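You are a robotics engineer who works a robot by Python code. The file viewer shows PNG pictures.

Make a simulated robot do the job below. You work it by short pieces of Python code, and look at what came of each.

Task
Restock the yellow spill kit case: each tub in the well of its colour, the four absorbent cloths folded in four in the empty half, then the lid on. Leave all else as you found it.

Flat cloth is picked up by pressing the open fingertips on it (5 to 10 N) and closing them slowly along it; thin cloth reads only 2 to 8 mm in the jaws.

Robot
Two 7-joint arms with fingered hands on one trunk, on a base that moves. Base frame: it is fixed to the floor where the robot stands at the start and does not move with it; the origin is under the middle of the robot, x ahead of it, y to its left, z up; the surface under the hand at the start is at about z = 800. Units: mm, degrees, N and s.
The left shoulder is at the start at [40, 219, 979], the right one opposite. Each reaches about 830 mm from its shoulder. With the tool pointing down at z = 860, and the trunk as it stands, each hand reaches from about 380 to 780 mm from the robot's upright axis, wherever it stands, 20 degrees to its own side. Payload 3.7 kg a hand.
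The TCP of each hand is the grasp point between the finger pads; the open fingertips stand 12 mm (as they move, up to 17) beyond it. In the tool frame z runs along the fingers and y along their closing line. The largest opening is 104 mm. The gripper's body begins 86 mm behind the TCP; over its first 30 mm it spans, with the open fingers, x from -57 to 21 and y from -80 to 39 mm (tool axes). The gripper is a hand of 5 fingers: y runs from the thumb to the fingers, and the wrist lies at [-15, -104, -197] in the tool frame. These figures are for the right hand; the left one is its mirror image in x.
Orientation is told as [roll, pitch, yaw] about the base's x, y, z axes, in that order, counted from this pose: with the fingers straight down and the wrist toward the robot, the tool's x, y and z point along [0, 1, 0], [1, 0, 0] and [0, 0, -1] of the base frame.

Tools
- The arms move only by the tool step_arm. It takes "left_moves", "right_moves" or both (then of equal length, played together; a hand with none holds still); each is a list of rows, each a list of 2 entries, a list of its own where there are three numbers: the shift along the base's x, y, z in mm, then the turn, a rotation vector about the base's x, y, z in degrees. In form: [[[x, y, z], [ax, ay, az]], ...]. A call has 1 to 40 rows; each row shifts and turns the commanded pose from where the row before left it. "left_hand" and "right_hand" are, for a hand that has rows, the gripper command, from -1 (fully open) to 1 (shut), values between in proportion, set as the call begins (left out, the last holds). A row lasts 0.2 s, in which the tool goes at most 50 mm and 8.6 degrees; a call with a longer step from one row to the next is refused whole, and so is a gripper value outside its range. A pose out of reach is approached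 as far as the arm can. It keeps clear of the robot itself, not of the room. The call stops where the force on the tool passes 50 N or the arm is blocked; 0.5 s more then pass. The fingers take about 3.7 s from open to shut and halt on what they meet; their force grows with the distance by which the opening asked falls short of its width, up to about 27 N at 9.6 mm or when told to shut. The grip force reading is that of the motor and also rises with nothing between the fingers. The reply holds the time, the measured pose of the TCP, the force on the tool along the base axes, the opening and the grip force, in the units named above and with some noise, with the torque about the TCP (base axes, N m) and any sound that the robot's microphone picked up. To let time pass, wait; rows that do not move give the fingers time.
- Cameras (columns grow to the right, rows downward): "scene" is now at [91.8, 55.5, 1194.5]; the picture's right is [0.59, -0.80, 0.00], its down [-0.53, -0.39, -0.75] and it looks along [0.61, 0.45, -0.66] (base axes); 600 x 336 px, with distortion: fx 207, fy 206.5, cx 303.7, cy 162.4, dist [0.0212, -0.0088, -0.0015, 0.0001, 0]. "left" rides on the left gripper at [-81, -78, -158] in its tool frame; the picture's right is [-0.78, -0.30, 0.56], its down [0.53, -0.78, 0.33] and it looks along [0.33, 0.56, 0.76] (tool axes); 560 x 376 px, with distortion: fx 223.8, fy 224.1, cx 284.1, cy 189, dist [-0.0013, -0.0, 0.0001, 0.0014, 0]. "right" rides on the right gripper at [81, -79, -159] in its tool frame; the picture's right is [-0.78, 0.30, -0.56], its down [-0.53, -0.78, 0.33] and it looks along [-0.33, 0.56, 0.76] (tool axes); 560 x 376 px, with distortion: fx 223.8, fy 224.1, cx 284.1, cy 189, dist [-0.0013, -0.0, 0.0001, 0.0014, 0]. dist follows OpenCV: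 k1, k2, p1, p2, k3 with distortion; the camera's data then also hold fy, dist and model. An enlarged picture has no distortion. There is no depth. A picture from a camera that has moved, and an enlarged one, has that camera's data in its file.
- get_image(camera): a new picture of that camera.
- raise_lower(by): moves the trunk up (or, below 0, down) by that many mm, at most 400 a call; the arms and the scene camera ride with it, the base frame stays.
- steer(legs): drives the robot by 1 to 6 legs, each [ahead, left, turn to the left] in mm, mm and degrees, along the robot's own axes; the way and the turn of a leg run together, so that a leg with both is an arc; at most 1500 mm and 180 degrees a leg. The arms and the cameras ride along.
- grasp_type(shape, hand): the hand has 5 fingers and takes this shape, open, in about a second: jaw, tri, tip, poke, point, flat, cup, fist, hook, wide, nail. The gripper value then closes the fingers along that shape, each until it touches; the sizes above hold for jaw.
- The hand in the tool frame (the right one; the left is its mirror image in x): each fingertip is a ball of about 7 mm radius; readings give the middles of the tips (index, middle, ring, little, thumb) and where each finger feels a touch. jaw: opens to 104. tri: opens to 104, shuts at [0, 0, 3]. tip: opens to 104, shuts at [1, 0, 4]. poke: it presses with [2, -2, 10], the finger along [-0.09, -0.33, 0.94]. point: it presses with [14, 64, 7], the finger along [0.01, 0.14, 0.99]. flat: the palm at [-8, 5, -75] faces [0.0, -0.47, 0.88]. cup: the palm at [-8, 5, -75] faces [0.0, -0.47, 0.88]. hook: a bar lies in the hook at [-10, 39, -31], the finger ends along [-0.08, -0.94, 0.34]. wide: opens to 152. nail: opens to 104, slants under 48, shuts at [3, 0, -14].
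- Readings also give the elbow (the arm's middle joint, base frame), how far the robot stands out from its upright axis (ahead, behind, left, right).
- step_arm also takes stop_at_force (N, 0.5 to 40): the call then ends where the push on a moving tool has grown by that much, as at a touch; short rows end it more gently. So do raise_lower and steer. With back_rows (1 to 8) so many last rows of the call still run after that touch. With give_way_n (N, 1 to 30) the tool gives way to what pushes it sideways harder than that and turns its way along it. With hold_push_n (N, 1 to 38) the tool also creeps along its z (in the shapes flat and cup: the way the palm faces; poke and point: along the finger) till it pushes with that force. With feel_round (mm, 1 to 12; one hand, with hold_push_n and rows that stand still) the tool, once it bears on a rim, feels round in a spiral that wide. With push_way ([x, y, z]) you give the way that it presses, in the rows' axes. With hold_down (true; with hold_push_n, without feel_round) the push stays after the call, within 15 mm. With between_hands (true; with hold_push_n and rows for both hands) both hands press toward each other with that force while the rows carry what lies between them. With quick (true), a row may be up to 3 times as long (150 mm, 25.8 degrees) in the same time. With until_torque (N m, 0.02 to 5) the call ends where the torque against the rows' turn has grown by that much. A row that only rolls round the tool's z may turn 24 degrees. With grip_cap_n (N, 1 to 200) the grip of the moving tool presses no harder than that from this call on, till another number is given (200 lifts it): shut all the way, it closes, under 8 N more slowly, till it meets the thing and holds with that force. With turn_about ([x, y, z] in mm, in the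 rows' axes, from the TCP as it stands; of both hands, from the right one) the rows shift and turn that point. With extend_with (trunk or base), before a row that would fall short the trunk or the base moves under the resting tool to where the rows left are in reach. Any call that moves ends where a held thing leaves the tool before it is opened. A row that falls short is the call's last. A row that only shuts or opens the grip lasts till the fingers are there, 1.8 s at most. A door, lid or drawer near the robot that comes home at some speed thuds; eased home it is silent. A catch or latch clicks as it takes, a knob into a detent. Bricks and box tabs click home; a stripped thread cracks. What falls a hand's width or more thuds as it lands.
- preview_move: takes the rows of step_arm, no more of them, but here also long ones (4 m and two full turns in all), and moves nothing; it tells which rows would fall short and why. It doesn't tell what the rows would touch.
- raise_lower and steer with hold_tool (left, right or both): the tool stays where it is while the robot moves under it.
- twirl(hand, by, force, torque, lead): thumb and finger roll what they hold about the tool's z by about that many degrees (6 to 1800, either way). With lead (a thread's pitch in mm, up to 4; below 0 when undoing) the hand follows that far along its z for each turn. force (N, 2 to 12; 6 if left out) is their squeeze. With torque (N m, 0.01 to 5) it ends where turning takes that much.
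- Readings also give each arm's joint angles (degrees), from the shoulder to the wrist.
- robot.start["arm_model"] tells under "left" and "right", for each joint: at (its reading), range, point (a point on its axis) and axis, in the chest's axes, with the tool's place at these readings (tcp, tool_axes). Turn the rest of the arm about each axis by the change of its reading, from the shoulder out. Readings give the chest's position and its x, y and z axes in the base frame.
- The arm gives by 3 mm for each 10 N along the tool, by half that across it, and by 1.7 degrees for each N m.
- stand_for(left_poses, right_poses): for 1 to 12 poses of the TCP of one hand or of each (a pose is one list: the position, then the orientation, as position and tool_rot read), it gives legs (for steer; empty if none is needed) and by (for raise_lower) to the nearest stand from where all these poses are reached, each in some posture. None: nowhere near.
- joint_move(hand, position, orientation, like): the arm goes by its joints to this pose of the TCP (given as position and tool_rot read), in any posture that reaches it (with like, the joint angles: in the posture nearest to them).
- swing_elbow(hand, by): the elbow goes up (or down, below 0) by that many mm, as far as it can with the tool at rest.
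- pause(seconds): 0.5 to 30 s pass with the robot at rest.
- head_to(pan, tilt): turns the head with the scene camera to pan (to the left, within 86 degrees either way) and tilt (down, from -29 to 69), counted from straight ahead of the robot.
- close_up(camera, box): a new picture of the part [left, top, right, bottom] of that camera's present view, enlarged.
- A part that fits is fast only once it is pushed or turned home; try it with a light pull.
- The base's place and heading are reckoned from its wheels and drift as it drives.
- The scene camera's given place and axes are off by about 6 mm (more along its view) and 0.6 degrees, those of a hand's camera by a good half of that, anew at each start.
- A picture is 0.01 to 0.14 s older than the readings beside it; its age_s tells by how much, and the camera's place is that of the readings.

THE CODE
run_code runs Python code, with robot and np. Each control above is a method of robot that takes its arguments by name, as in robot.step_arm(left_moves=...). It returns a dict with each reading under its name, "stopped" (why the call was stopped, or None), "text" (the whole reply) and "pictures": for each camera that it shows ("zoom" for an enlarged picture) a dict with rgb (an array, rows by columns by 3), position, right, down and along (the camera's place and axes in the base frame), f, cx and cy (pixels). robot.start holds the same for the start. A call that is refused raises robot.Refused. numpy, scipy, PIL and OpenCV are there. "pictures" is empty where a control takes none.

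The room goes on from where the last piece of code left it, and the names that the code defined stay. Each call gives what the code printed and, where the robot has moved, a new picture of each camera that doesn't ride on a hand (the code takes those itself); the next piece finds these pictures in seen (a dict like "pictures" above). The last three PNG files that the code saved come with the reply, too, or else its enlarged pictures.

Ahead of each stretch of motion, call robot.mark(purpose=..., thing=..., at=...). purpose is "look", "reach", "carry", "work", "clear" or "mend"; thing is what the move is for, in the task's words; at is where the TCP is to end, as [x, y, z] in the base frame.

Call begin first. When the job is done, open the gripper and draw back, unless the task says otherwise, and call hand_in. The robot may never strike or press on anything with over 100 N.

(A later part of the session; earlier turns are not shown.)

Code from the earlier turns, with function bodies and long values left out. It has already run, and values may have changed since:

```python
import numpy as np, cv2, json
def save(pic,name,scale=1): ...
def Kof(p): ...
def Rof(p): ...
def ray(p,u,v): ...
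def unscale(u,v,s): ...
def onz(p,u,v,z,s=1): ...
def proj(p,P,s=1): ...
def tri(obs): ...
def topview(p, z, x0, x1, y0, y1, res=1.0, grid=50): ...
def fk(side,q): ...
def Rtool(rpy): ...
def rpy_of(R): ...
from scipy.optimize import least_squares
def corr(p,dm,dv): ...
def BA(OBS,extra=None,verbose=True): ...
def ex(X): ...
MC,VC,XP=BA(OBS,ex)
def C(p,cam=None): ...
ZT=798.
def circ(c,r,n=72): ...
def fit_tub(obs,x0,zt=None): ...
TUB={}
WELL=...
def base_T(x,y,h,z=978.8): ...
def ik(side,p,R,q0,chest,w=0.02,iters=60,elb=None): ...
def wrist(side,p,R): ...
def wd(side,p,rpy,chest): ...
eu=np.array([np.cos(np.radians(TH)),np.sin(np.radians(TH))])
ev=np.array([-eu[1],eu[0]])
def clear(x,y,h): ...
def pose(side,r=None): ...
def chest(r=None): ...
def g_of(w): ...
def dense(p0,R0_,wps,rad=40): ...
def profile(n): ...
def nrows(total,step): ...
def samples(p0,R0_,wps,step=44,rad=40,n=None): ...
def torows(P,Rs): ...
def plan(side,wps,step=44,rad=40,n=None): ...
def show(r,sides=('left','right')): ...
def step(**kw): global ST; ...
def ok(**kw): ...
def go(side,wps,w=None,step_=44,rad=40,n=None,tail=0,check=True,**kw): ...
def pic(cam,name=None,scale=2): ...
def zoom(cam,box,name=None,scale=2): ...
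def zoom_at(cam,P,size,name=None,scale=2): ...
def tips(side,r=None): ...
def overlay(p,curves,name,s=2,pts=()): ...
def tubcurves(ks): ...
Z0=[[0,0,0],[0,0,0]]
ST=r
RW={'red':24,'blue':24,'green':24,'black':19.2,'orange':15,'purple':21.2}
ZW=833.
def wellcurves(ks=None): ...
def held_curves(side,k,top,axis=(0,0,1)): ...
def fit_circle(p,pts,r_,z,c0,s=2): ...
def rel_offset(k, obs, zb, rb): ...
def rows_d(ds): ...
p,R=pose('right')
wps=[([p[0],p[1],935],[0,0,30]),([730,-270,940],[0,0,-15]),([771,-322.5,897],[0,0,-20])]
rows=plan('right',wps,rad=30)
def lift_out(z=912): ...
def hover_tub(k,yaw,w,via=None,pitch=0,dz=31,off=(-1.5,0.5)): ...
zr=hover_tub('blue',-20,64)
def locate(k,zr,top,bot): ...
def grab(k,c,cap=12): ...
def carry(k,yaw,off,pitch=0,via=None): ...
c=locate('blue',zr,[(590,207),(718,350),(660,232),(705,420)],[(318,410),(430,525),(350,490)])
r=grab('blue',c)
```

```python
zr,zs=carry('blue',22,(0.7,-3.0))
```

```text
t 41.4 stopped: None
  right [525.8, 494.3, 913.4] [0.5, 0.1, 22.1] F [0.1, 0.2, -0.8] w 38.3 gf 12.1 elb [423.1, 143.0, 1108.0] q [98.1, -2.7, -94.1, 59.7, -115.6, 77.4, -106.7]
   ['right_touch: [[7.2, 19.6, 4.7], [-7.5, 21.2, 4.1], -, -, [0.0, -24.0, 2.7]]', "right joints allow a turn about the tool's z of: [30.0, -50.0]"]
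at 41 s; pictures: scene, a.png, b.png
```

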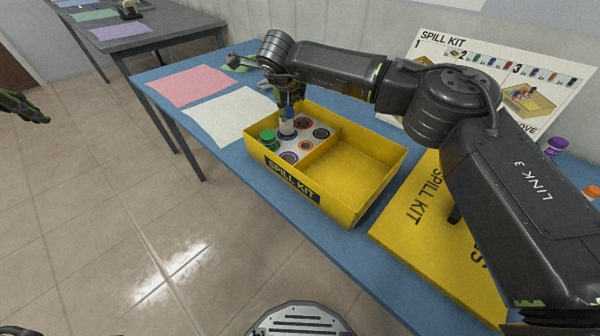

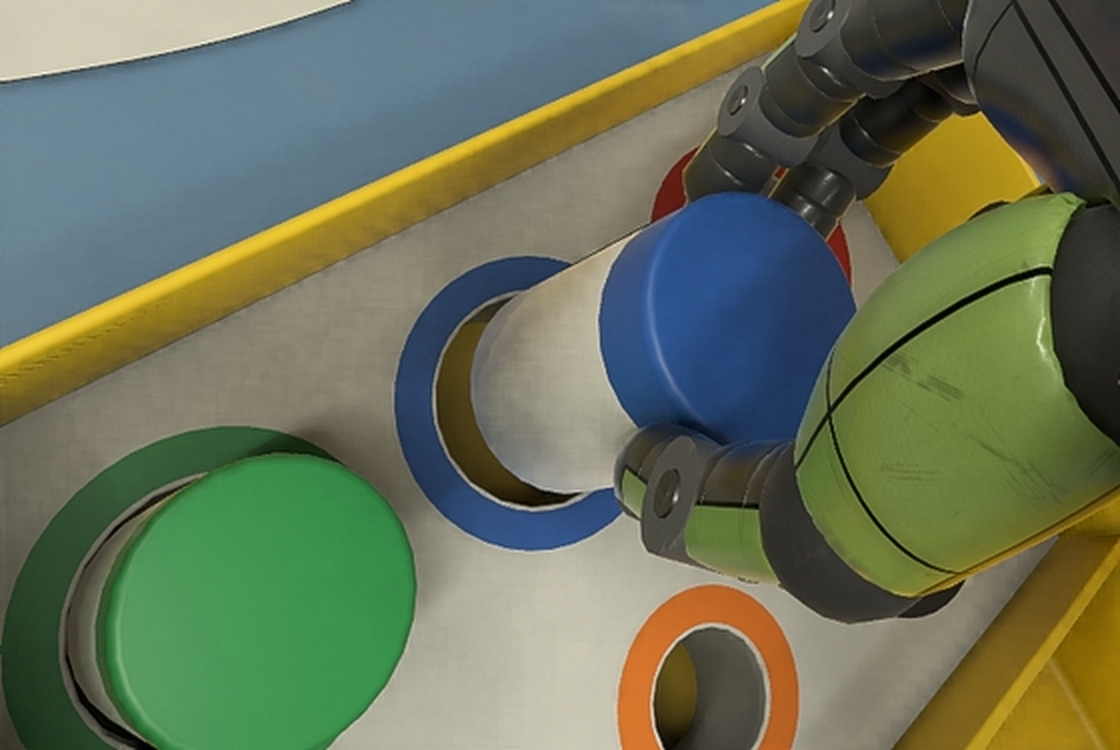

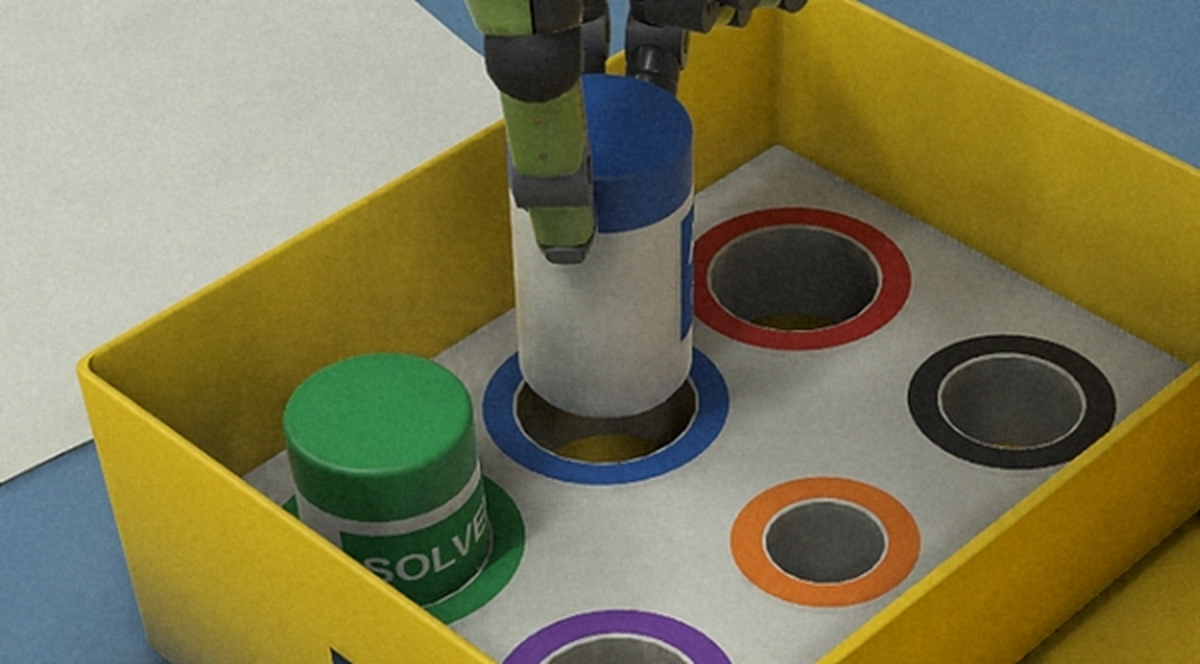

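```python
x=rel_offset('blue',[(zr,[(394,395),(525,256),(535,551),(430,303),(430,500),(600,531)],[(470,385),(480,340),(485,440),(530,482),(570,492)]),
 (zs,[(483,408),(730,402),(605,485),(520,460),(690,460)],[(519,358),(692,356),(607,417),(545,398),(668,398)])],913.4-66.5,22.6)
def insert(x,n=10):
    assert np.hypot(x[0],x[1])<4
    return step(right_moves=rows_d([[x[0],x[1],-5]]+[[0,0,-5]]*(n-1)),stop_at_force=4)
r=insert(x)
```

```text
right well [524.3 495.2] [ 0.2  0.5  0.3  0.1 -0.2  0.5] tub [525.7 494.9] [ 0.1 -0.  -0.  -0.2  0.2] d [-1.4  0.4] slope [-0.5  0.2]
scene well [523.1 495.8] [ 0.6  0.3  0.5 -0.6 -0.1] tub [523.8 495.7] [ 0.9  0.3  0.4 -0.7  0.1] d [-0.7  0.1] slope [-1.  -0.7]
shift xy, dz [-1.1  0.2 -0.1]
t 44.1 stopped: stopped in row 10 (right hand): the force on the tool changed by as much as was asked; the commanded pose now lies on the row's line, as far along as the tool got
  right [524.9, 494.9, 869.0] [0.1, 0.2, 22.1] F [0.3, 0.8, -0.1] w 37.0 gf 11.8 elb [424.8, 145.0, 1076.0] q [92.7, -2.8, -93.6, 60.1, -121.2, 76.4, -105.1]
   ['right_touch: [[7.0, 20.2, 4.0], [-6.7, 20.5, 4.4], -, -, [0.2, -24.2, 2.5]]', "right joints allow a turn about the tool's z of: [30.0, -50.0]", "stopped in row 10 (right hand): the force on the tool changed by as much as was asked; the commanded pose now lies on the row's line, as far along as the tool got"]
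at 44 s; pictures: scene
```

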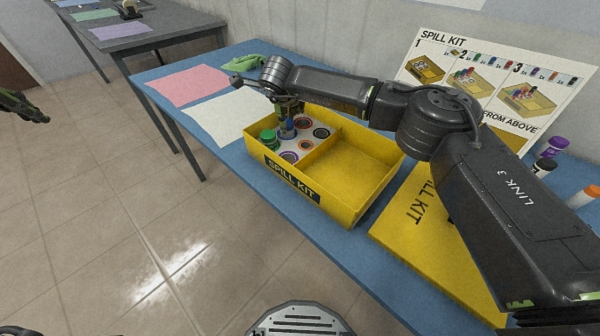

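```python
def release(k,w):
    p,R=pose('right'); robot.mark(purpose="clear",thing=k+" tub",at=[float(p[0]),float(p[1]),912.])
    step(right_moves=[Z0],right_hand=g_of(w)); lift_out()
release('blue',48)
zr=hover_tub('red',-28,64,off=(3,-1))
```

```text
t 45.4 stopped: None
  right [525.0, 494.8, 868.7] [0.1, 0.1, 22.1] F [0.2, 0.6, 0.1] w 47.5 gf 0.1 elb [424.8, 145.0, 1076.0] q [92.7, -2.8, -93.6, 60.1, -121.2, 76.4, -105.1]
   ["right joints allow a turn about the tool's z of: [30.0, -50.0]"]
t 46.6 stopped: None
  right [524.3, 494.5, 911.4] [0.1, 0.1, 22.1] F [0.1, 0.0, 0.0] w 47.5 gf 0.2 elb [422.8, 145.0, 1098.2] q [96.7, -2.9, -91.4, 59.5, -118.2, 79.2, -107.5]
   ["right joints allow a turn about the tool's z of: [30.0, -50.0]"]
t 51.7 stopped: None
  right [509.6, -293.4, 897.5] [0.0, 0.1, -28.1] F [0.1, -0.1, 0.3] w 64.0 gf 0.1 elb [147.1, -353.0, 1011.9] q [106.5, 127.4, -89.8, 122.5, -119.9, 82.9, -130.3]
   ["right joints allow a turn about the tool's z of: [340.0, -30.0]"]
at 52 s; pictures: scene, a.png
```

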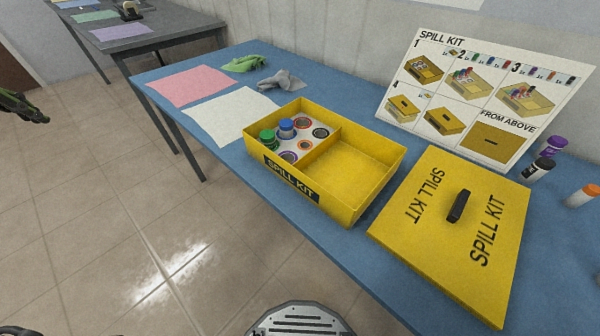

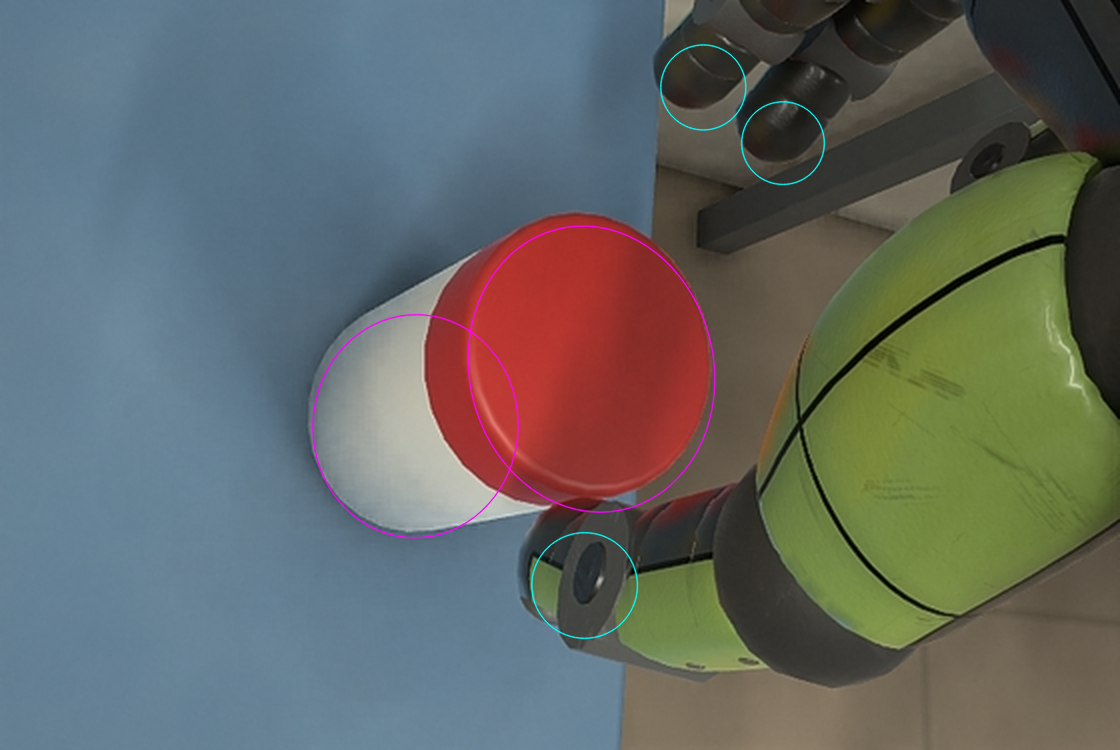

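```python
c=locate('red',zr,[(578,212),(710,360),(665,252),(690,430)],[(309,410),(415,531),(340,492)])
r=grab('red',c)
zr=zoom_at('right',tips('right')[0],150,'a.png')
p,R=pose('right')
def on_toolplane(pic_,u,v,xt,side='right',s=2):
    p,R=pose(side); o,w=ray(C(pic_),*unscale(u,v,s)); ol=R.T@(o-p); wl=R.T@w; return ol+wl*(xt-ol[0])/wl[0]
print(r['right_fingertips'])
cb=(XP['rimBL'][:2]); print('red to back wall',(cb-WELL['red'])@eu,'left wall',(cb-WELL['red'])@ev)
```

```text
top [ 509.3 -291.8] [-0.3  0.4  0.  -0.5] bot [ 508.4 -292. ] [ 0.3  0.3 -0.5]
t 53.5 stopped: None
  right [509.0, -291.6, 866.5] [0.0, 0.1, -28.2] F [0.4, 0.3, 0.3] w 64.0 gf 0.1 elb [140.0, -351.0, 1007.1] q [106.9, 128.9, -96.2, 123.2, -123.8, 78.3, -128.3]
   ["right joints allow a turn about the tool's z of: [360.0, -30.0]"]
t 55.4 stopped: None
  right [509.0, -291.5, 866.1] [0.0, 0.1, -28.2] F [0.1, 0.0, 0.5] w 37.0 gf 9.6 elb [140.0, -351.0, 1007.1] q [106.9, 128.9, -96.3, 123.1, -123.8, 78.2, -128.3]
   ['right_touch: [[6.1, 18.8, 4.2], [-8.3, 20.2, 4.3], -, -, [0.1, -24.4, 3.2]]', "right joints allow a turn about the tool's z of: [360.0, -30.0]"]
[[9.8, 23.3, 3.9], [-9.3, 24.6, 3.9], [-24.8, -6.7, -60.9], [-36.1, -7.7, -67.4], [0.0, -29.7, 2.7]]
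red to back wall 47.934119245120534 left wall 50.49622674354785
at 55 s; pictures: scene, a.png
```

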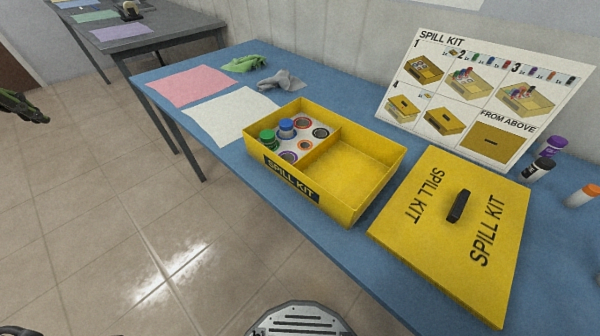

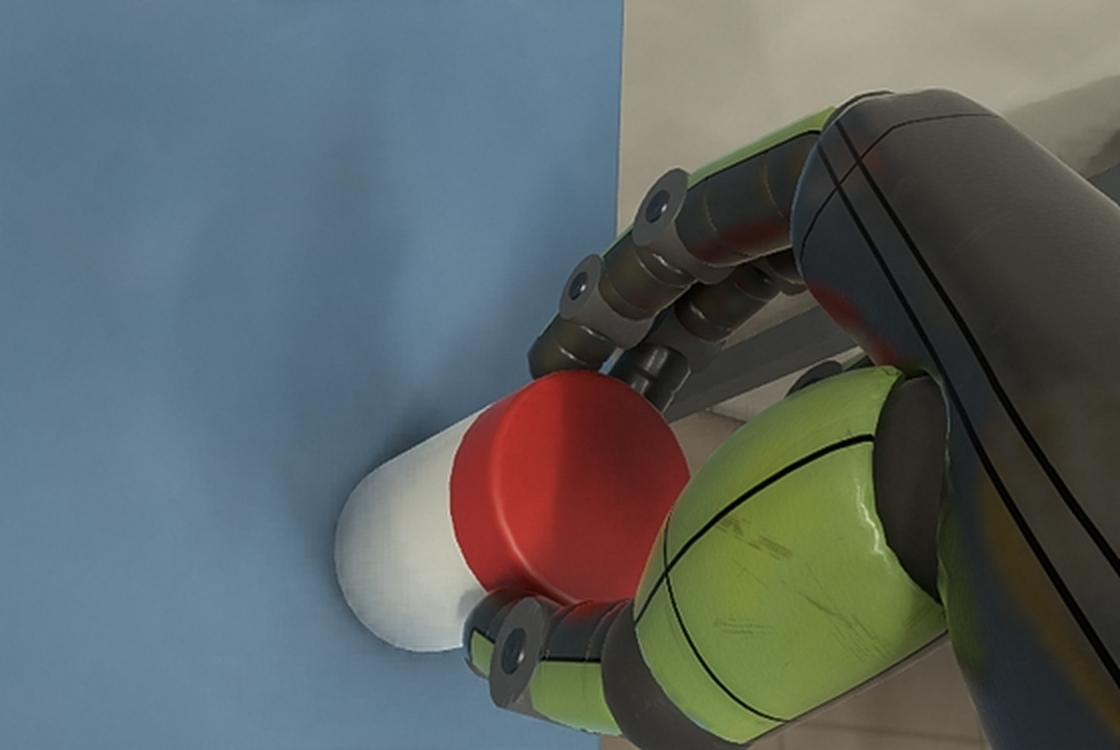

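```python
for xt in (17,20): print(xt,on_toolplane(zr,578,286,xt),on_toolplane(zr,658,206,xt))
print(on_toolplane(zr,513,650,11))
zr,zs=carry('red',35,(0.3,-3.2))
```

```text
17 [17.  38.1 -4.2] [ 17.   47.5 -26.5]
20 [ 20.   32.6 -11.4] [ 20.   41.6 -32.6]
[ 11.  -36.1 -17.9]
t 61.5 stopped: None
  right [600.4, 479.6, 913.7] [-0.1, 0.1, 34.9] F [0.2, 0.3, -0.7] w 37.3 gf 11.8 elb [437.0, 126.3, 1083.0] q [93.2, 1.3, -85.0, 48.8, -116.5, 68.6, -134.6]
   ['right_touch: [[6.8, 19.8, 4.3], [-8.0, 19.5, 4.2], -, -, [0.3, -25.3, 2.6]]', "right joints allow a turn about the tool's z of: [40.0, -20.0]"]
at 61 s; pictures: scene, a.png, b.png
```

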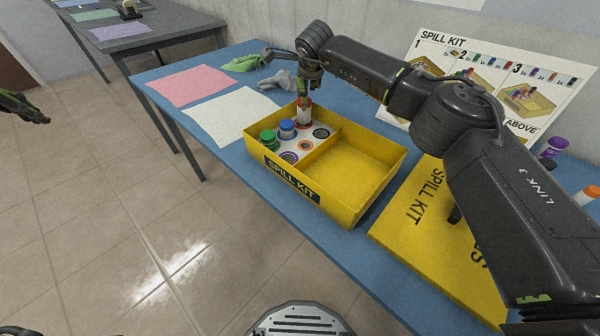

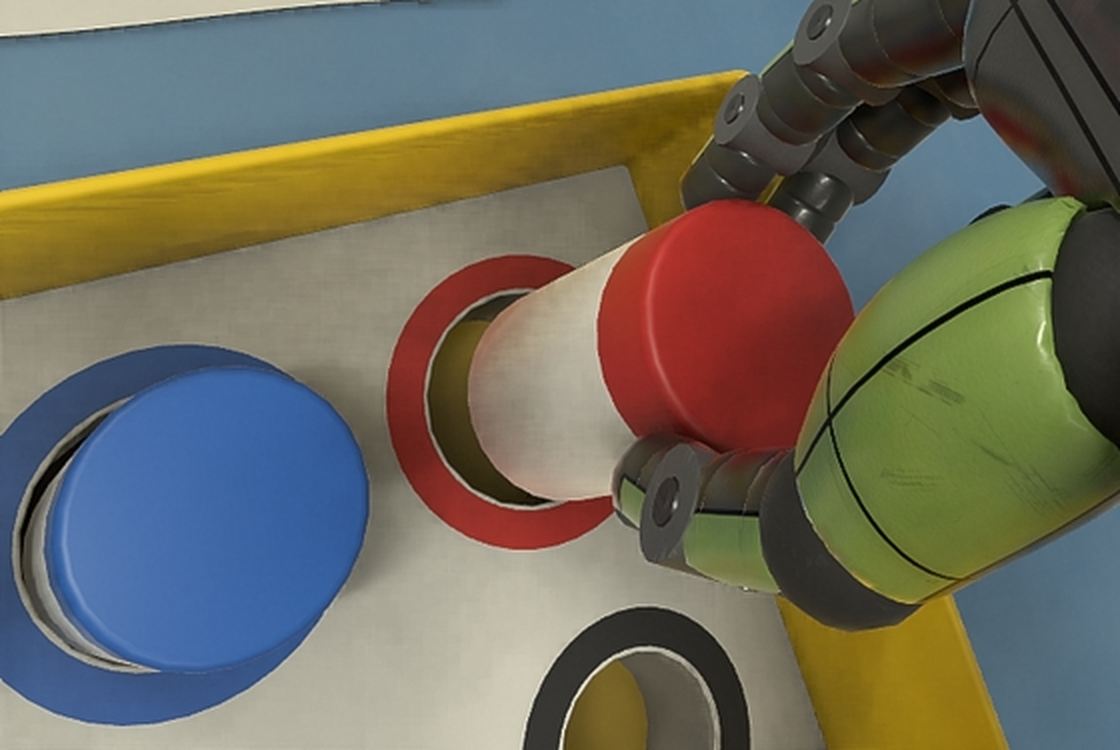

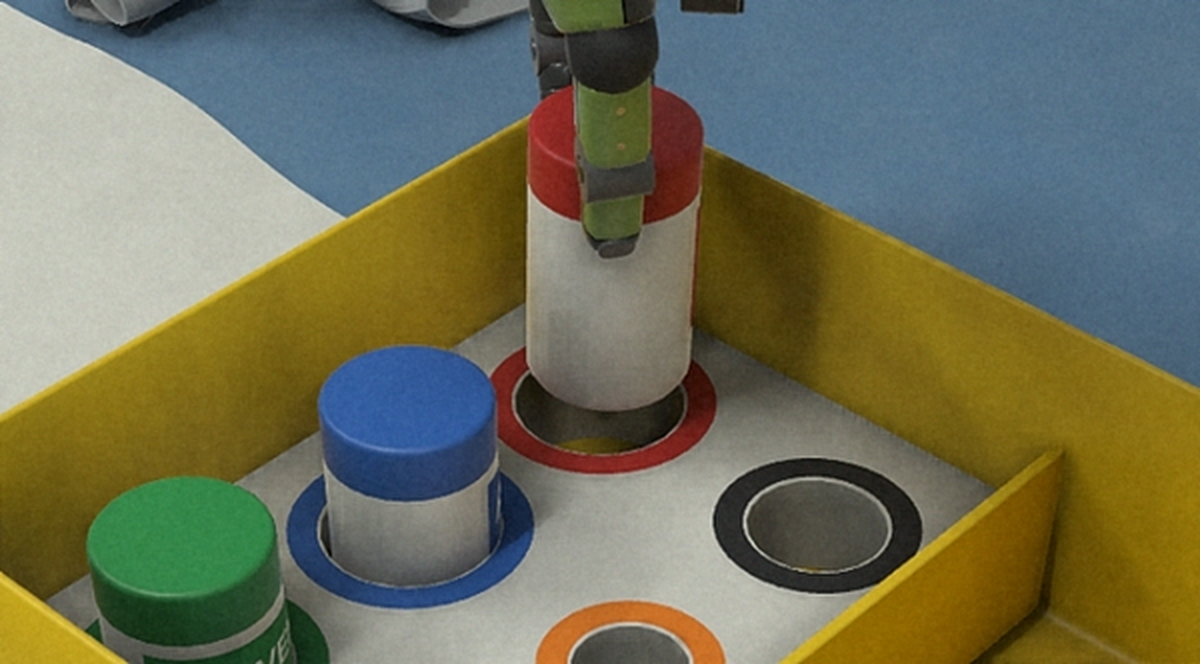

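```python
x=rel_offset('red',[(zr,[(387,395),(520,255),(525,549),(425,300),(425,500),(590,531)],[(468,390),(478,345),(483,447),(528,489),(570,499)]),
 (zs,[(717,402),(603,473),(520,451),(690,443),(505,360)],[(526,358),(691,356),(612,411),(550,392),(670,392)])],913.7-66.5,22.6)
r=step(right_moves=rows_d([[x[0],x[1],-5]]+[[0,0,-5]]*6+[[0,0,-4]]),stop_at_force=3)
```

```text
right well [598.4 481.2] [ 0.2  0.3  0.1  0.  -0.2  0.3] tub [599.7 479.3] [ 0.1  0.1 -0.1 -0.2  0.2] d [-1.3  1.9] slope [-0.5  0.1]
scene well [598. 482.] [ 0.4  0.5 -0.1 -0.8 -0.1] tub [598.3 479.5] [ 0.8  0.7  0.6 -0.5 -0.3] d [-0.4  2.6] slope [-1.2 -0.7]
shift xy, dz [-1.5  2.  -0.9]
t 63.4 stopped: None
  right [598.9, 482.1, 875.5] [-0.1, 0.1, 35.0] F [0.4, 0.2, -1.1] w 35.9 gf 12.0 elb [437.1, 126.0, 1064.0] q [89.8, 1.3, -86.9, 49.4, -118.5, 65.5, -132.4]
   ['right_touch: [[7.7, 18.4, 4.8], [-9.0, 20.1, 4.5], -, -, [-0.6, -24.5, 3.2]]', "right joints allow a turn about the tool's z of: [40.0, -20.0]"]
at 63 s; pictures: scene
```

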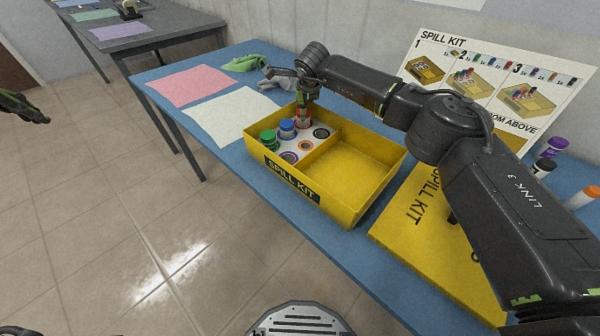

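```python
p,R=pose('right'); robot.mark(purpose="clear",thing="red tub",at=[float(p[0]),float(p[1]),912.])
d=-1.5*R[:,1]
step(right_moves=rows_d([[d[0],d[1],0]]),right_hand=g_of(46)); lift_out()
t=TUB['purple']; tgt=np.array([t[0]+2,t[1]-0.5,897]); p,R=pose('right')
robot.mark(purpose="reach",thing="purple tub",at=[float(tgt[0]),float(tgt[1]),862.])
wps=[([p[0],p[1]-30,940],[0,0,35]),([690,-120,945],[0,-8,-10]),([835,-205,930],[0,-12,-15]),(tgt,[0,-12,-15])]
go('right',wps,w=58,rad=50)
zr=zoom_at('right',[t[0],t[1],860],130); overlay(zr,tubcurves(['purple']),'a.png',pts=tips('right')[[0,1,4]])
zs=zoom_at('scene',[t[0],t[1],860],250,'b.png')
```

```text
t 64.1 stopped: None
  right [597.6, 480.9, 875.0] [-0.1, 0.1, 34.9] F [0.3, 0.7, 0.2] w 42.1 gf 0.0 elb [439.0, 124.1, 1063.9] q [89.8, 1.7, -87.1, 50.3, -118.7, 65.6, -131.8]
   ["right joints allow a turn about the tool's z of: [40.0, -20.0]"]
t 65.0 stopped: None
  right [596.9, 480.5, 912.5] [-0.1, 0.1, 35.0] F [0.3, 0.4, 0.5] w 45.6 gf 0.1 elb [437.0, 125.8, 1083.0] q [93.2, 1.4, -85.6, 49.4, -116.2, 68.5, -133.8]
   ["right joints allow a turn about the tool's z of: [40.0, -20.0]"]
t 70.4 stopped: None
  right [876.3, -210.1, 896.7] [0.2, -12.3, -14.8] F [-0.1, 0.5, 0.4] w 58.6 gf 0.0 elb [438.9, -202.8, 1060.1] q [88.0, 63.7, -84.3, 41.2, -115.6, 46.7, -150.0]
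   ["right joints allow a turn about the tool's z of: [40.0, -10.0]"]
at 70 s; pictures: scene, a.png, b.png
```

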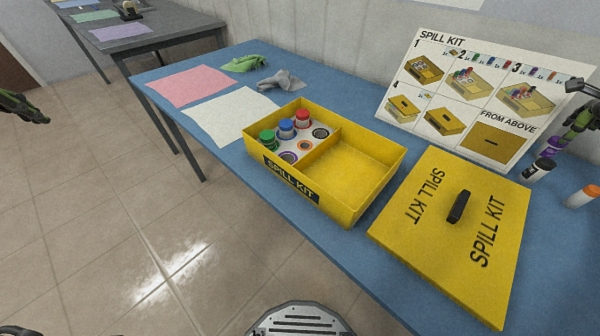

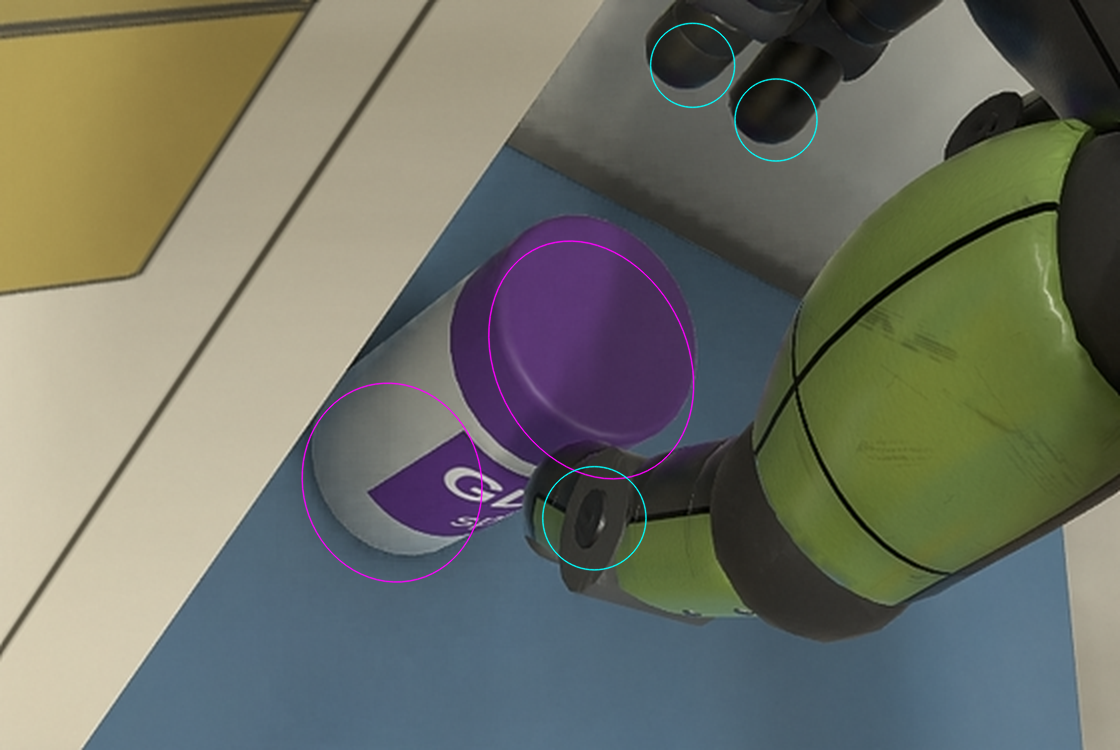

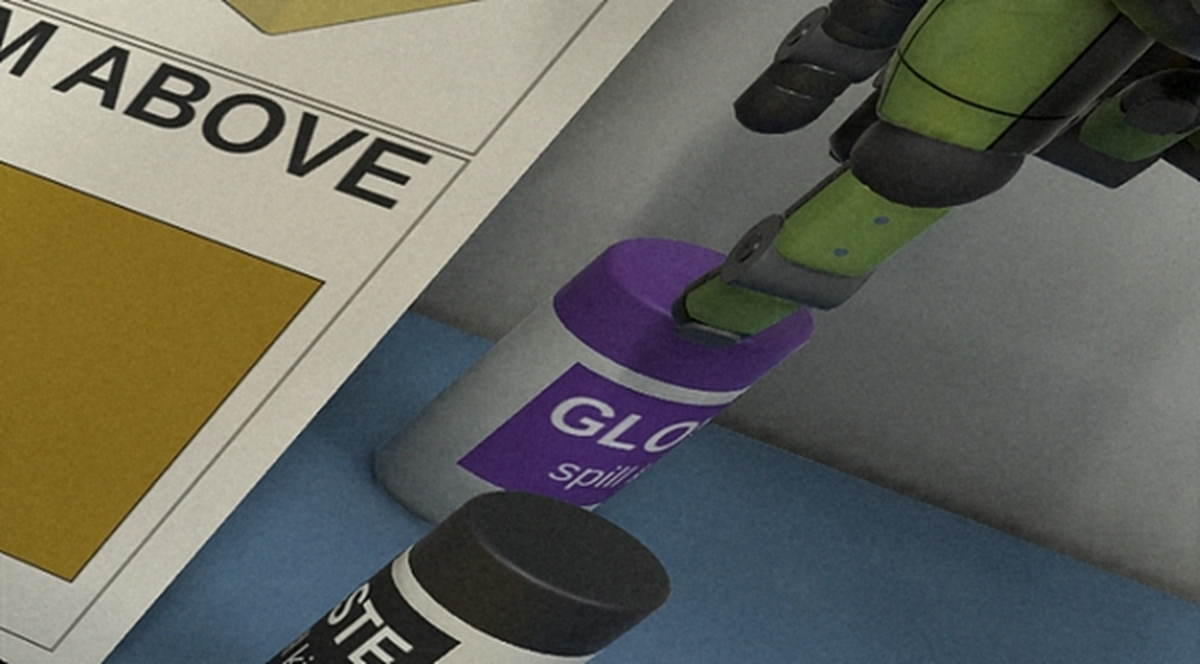

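```python
c=locate('purple',zr,[(580,214),(696,350),(660,255),(682,405)],[(312,450),(405,554),(345,528)])
TUB['purple'][3]=71.5
p,R=pose('right'); zg=ZT+72.3-8.5
r=go('right',[([c[0],c[1],zg+18],None),([c[0]-0.5,c[1],zg],None)],step_=16,rad=5,stop_at_force=6)
assert not r['stopped']
r=step(right_moves=[Z0],right_hand=1,grip_cap_n=12)
zr=zoom_at('right',[c[0],c[1],850],130,'a.png')
```

```text
top [ 880.3 -213.1] [-0.4 -0.1  0.3 -0.3] bot [ 879.3 -212.9] [-0. -0.  0.]
t 72.2 stopped: None
  right [879.7, -213.2, 861.9] [0.2, -12.3, -14.8] F [-0.3, 0.2, 0.4] w 58.6 gf 0.1 elb [442.0, -196.1, 1047.1] q [83.4, 62.2, -84.3, 37.9, -113.9, 42.0, -150.0]
   ["right joints allow a turn about the tool's z of: [40.0, -10.0]"]
t 73.9 stopped: None
  right [879.3, -213.3, 862.1] [0.3, -12.3, -14.8] F [-0.3, 0.3, 0.5] w 31.9 gf 8.3 elb [442.1, -197.0, 1046.9] q [83.4, 62.3, -84.3, 38.1, -113.9, 42.0, -149.9]
   ['right_touch: [[6.9, 16.4, 3.0], [-8.1, 16.5, 3.1], -, -, [-0.9, -22.3, 4.1]]', "right joints allow a turn about the tool's z of: [40.0, -10.0]"]
at 74 s; pictures: scene, a.png
```

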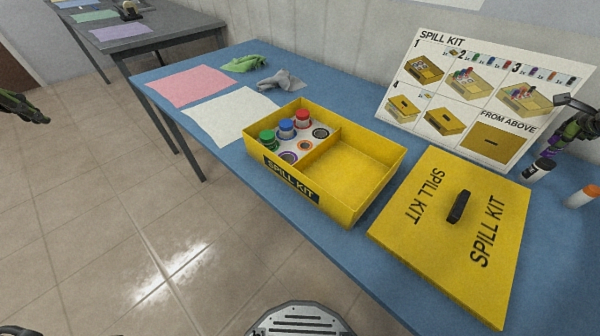

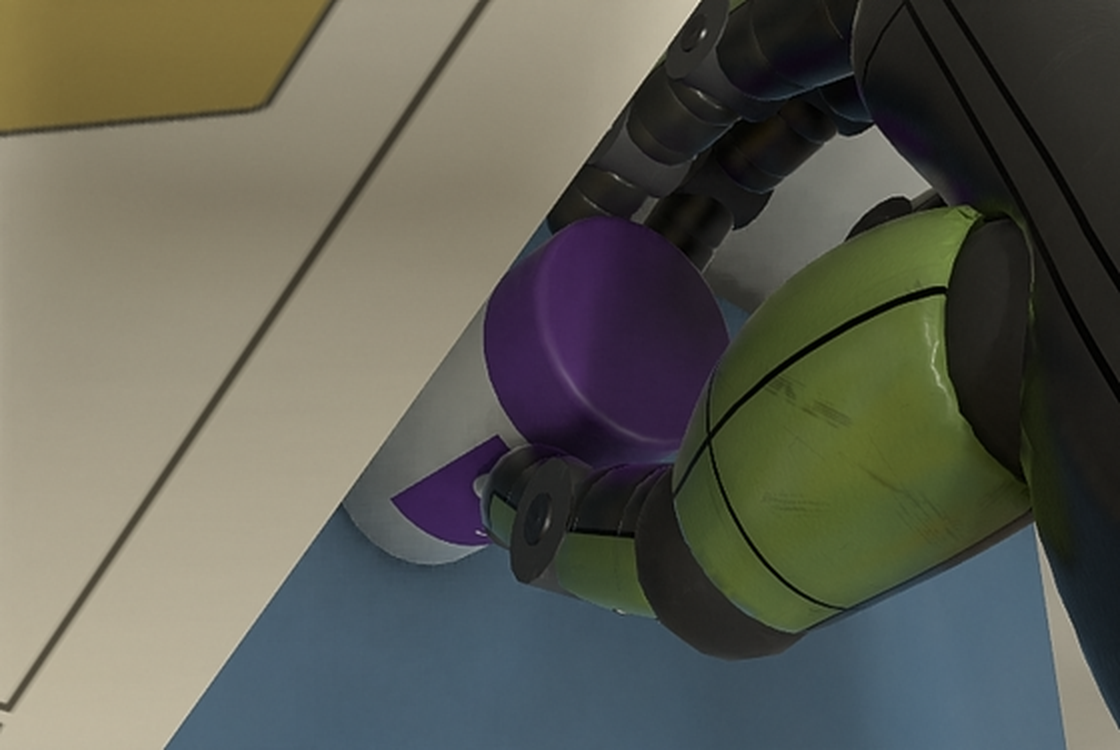

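```python
p,R=pose('right'); k='purple'; tgt=np.array([WELL[k][0]+0.5,WELL[k][1]-2.5,ZW+13+64])
robot.mark(purpose="carry",thing="purple tub",at=[float(tgt[0]),float(tgt[1]),866.])
wps=[([p[0]-3,p[1],940],[0,-12,-15]),([810,-205,982],[0,-12,-15]),([660,-110,982],[0,-12,-5]),([tgt[0],tgt[1],982],[0,-12,50]),(tgt,[0,-12,50])]
go('right',wps,rad=30)
zr=zoom_at('right',[*WELL[k],850],170,'a.png'); zs=zoom_at('scene',[*WELL[k],860],170,'b.png')
```

```text
t 80.0 stopped: None
  right [436.1, 431.0, 910.4] [-0.2, -11.8, 49.9] F [0.2, 0.0, 0.2] w 31.3 gf 8.8 elb [473.0, 42.3, 1079.2] q [93.0, 18.0, -89.5, 106.3, -133.5, 73.8, -105.6]
   ['right_touch: [[7.3, 15.2, 4.0], [-7.9, 16.9, 3.2], -, -, [0.0, -22.5, 3.9]]', "right joints allow a turn about the tool's z of: [320.0, -40.0]"]
at 80 s; pictures: scene, a.png, b.png
```

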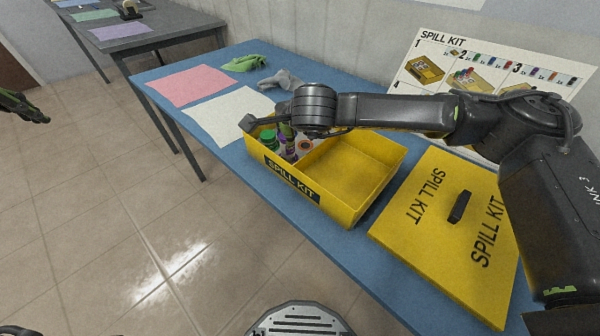

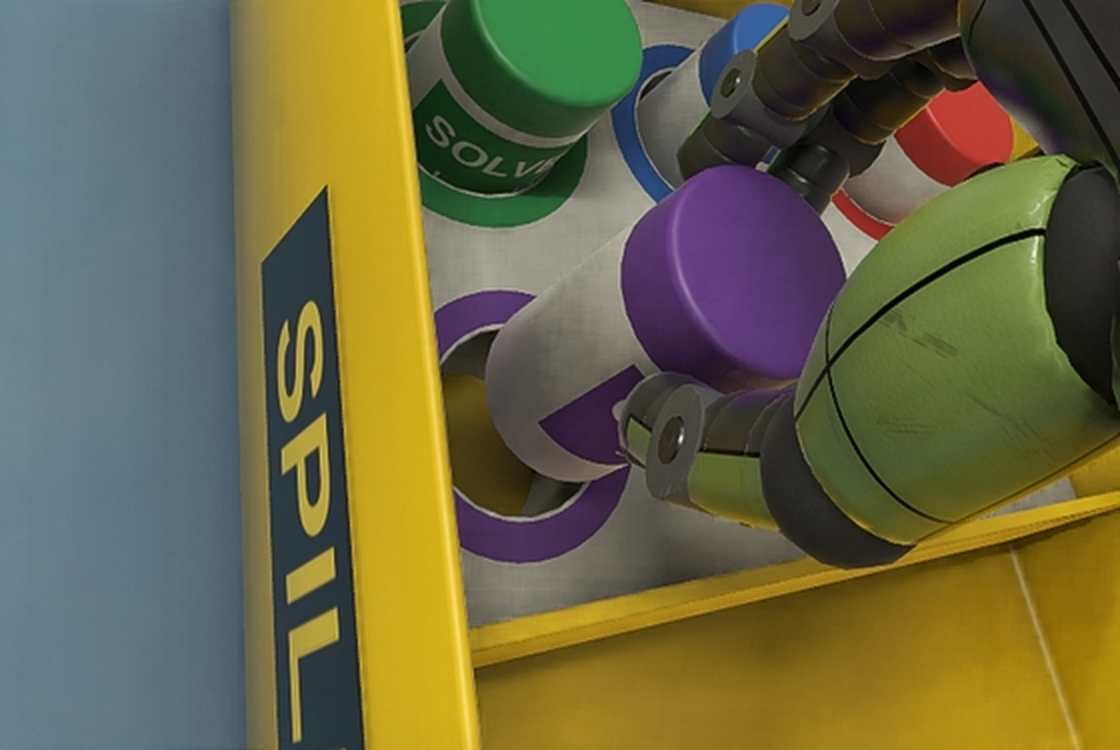

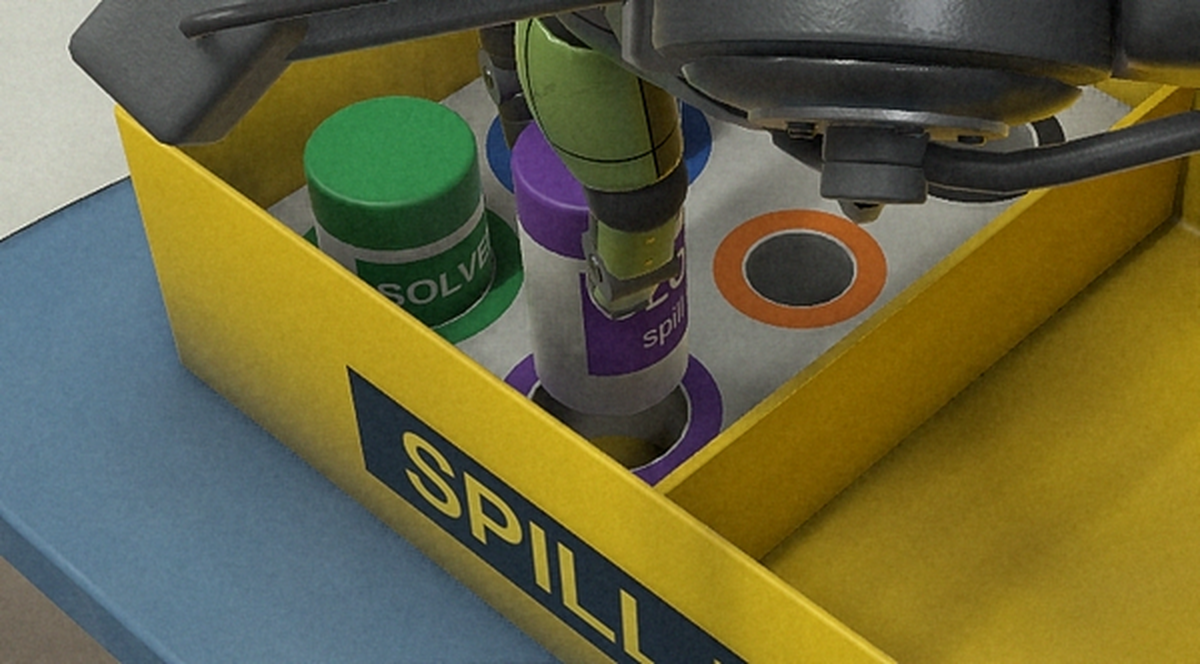

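```python
def circ3(c,ax,r_,n=240):
    ax=np.array(ax,float); ax/=np.linalg.norm(ax); e1=np.cross(ax,[0,1,0]); e1/=np.linalg.norm(e1); e2=np.cross(ax,e1)
    a=np.linspace(0,2*np.pi,n,endpoint=False)[:,None]; return np.array(c)+r_*(np.cos(a)*e1+np.sin(a)*e2)
def sd(poly,pts):
    c=poly.astype(np.float32).reshape(-1,1,2); return [cv2.pointPolygonTest(c,(float(u),float(v)),True) for u,v in pts]
def fit_held(k,obs,ringobs):
    t=TUB[k]; p,R=pose('right')
    def curves(x,off):
        ax=np.array([x[3],x[4],1.]); ax/=np.linalg.norm(ax); b=x[:3]+off
        return {'b':circ3(b+1.5*ax,ax,t[2]-0.7),'c':circ3(b+(t[3]-15.5)*ax,ax,t[2]),'t':circ3(b+(t[3]-1)*ax,ax,t[2]-0.2)}
    offs=[]
    for (pc,d),rp in zip(obs,ringobs):
        cw,e=fit_circle(pc,rp,RW[k]+9.2,ZW,WELL[k]); print(pc['cam'],'well',cw,e); offs.append(np.array([*cw,ZW]))
    def res(x):
        r=[]
        for (pc,d),o in zip(obs,offs):
            cs=curves(x,o)
            for key,pts in d.items(): r+=sd(proj(C(pc),cs[key],2),pts)
        return np.array(r)
    s=least_squares(res,[0,0,13,0,0],diff_step=None,x_scale=[1,1,1,.02,.02],jac=lambda x:np.stack([(res(x+h)-res(x-h))/(2*h.sum()) for h in np.diag([.2,.2,.2,.003,.003])],1))
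    x=s.x; print('bottom rel well',x[:3],'tilt deg',np.degrees(np.arctan(x[3:])),'res',np.round(s.fun,1))
    ims=[overlay(pc,list(curves(x,o).values())+[circ(o,RW[k]+9.2)],'c.png') for (pc,d),o in zip(obs,offs)]
    save(np.vstack([i[:,:1120] for i in ims]),'c.png'); return x,offs
x,offs=fit_held('purple',[(zr,{'t':[(730,166),(780,178),(820,220),(845,272)],'c':[(622,275),(632,328),(660,365),(632,230)],'b':[(485,385),(495,335),(500,437),(535,470),(575,481)]}),
 (zs,{'t':[(512,163),(535,122)],'c':[(522,228),(555,252),(580,258)],'b':[(535,370),(560,402),(615,416),(670,396),(689,365)]})],
 [[(500,290),(440,311),(465,548),(525,562),(590,540),(626,480)],[(723,411),(700,365),(505,381),(525,360),(690,462)]])
```

```text
right well [432.9 430.2] [-0.1 -0.4 -0.2 -0.2  0.3 -0.5]
scene well [433.7 432.1] [ 0.4 -0.5 -0.7 -0.8 -1.7]
bottom rel well [ 4.1  0.6 13.7] tilt deg [0.1 0.5] res [ 0.9 -3.5 -1.3 -1.6 -0.7 -3.2  0.4 -0.5 -0.6 -3.3 -1.1  0.6  1.1  1.1  0.5  0.3  0.6  0.6 -0.5  1.2 -0.8 -2.5 -3.8]
at 80 s; pictures: c.png
```

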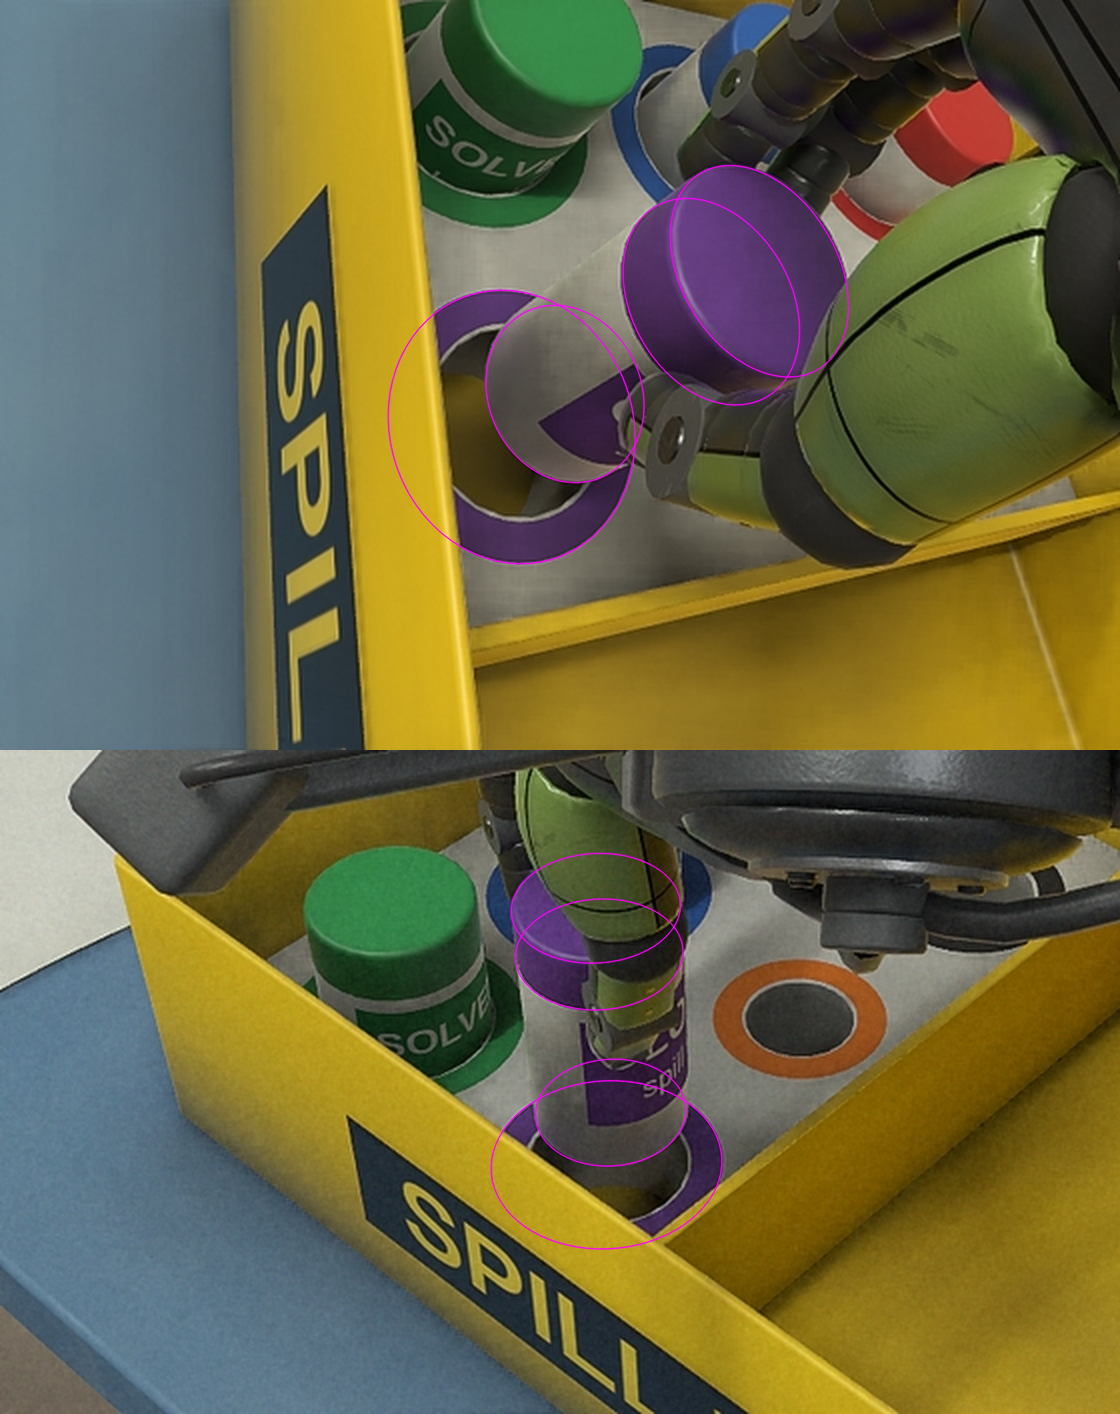

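```python
r=step(right_moves=rows_d([[-3,-0.5,-3],[-1,-0.2,-4]]+[[0,0,-5]]*9),stop_at_force=4)
zr=zoom_at('right',[*WELL[k],850],170,'a.png')
```

```text
t 82.8 stopped: stopped in row 11 (right hand): the force on the tool changed by as much as was asked; the commanded pose now lies on the row's line, as far along as the tool got
  right [432.3, 430.9, 865.1] [-0.2, -11.8, 49.9] F [-0.1, 0.3, 0.4] w 32.1 gf 9.9 elb [472.9, 42.9, 1054.0] q [88.6, 17.6, -93.2, 106.7, -139.8, 72.0, -102.3]
   ['right_touch: [[7.0, 16.2, 4.0], [-7.4, 17.8, 3.3], -, -, [-1.2, -21.6, 4.0]]', "right joints allow a turn about the tool's z of: [300.0, -50.0]", "stopped in row 11 (right hand): the force on the tool changed by as much as was asked; the commanded pose now lies on the row's line, as far along as the tool got"]
at 83 s; pictures: scene, a.png
```

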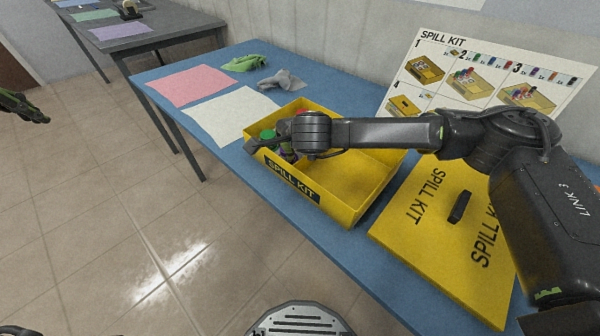

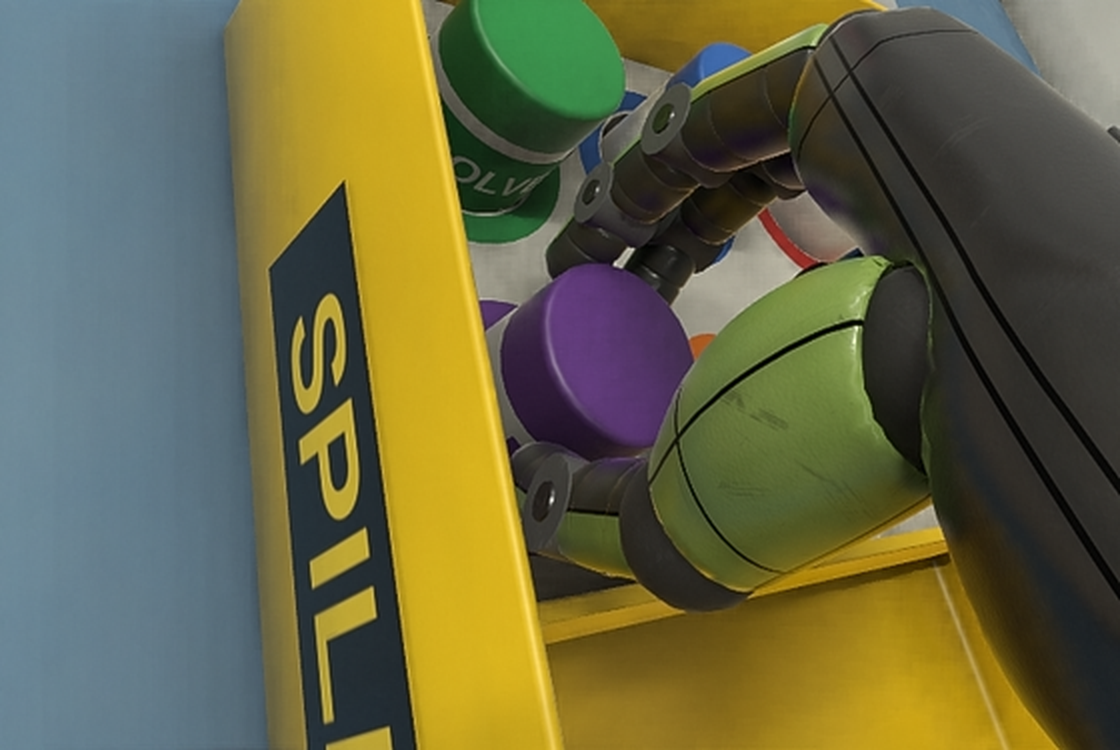

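```python
release('purple',43)
zr=hover_tub('orange',-22,46,off=(4,-1))
```

```text
t 84.2 stopped: None
  right [432.3, 430.6, 864.9] [-0.2, -11.8, 49.9] F [0.1, 0.6, 0.5] w 42.1 gf 0.1 elb [472.9, 42.9, 1054.0] q [88.5, 17.7, -93.2, 106.8, -139.9, 72.0, -102.2]
   ["right joints allow a turn about the tool's z of: [300.0, -50.0]"]
t 85.6 stopped: None
  right [431.5, 431.3, 910.8] [-0.2, -11.8, 49.9] F [0.2, 0.3, 0.0] w 42.1 gf 0.0 elb [473.0, 42.9, 1080.9] q [93.3, 17.6, -89.7, 106.8, -133.4, 74.3, -104.8]
   ["right joints allow a turn about the tool's z of: [320.0, -40.0]"]
t 90.7 stopped: None
  right [707.6, -257.2, 894.6] [0.0, -0.1, -22.1] F [0.1, 0.2, 0.1] w 44.0 gf 0.0 elb [325.0, -315.0, 1066.0] q [85.9, 92.9, -80.7, 84.2, -116.4, 68.3, -133.4]
   ["right joints allow a turn about the tool's z of: [100.0, -20.0]"]
at 91 s; pictures: scene, a.png
```

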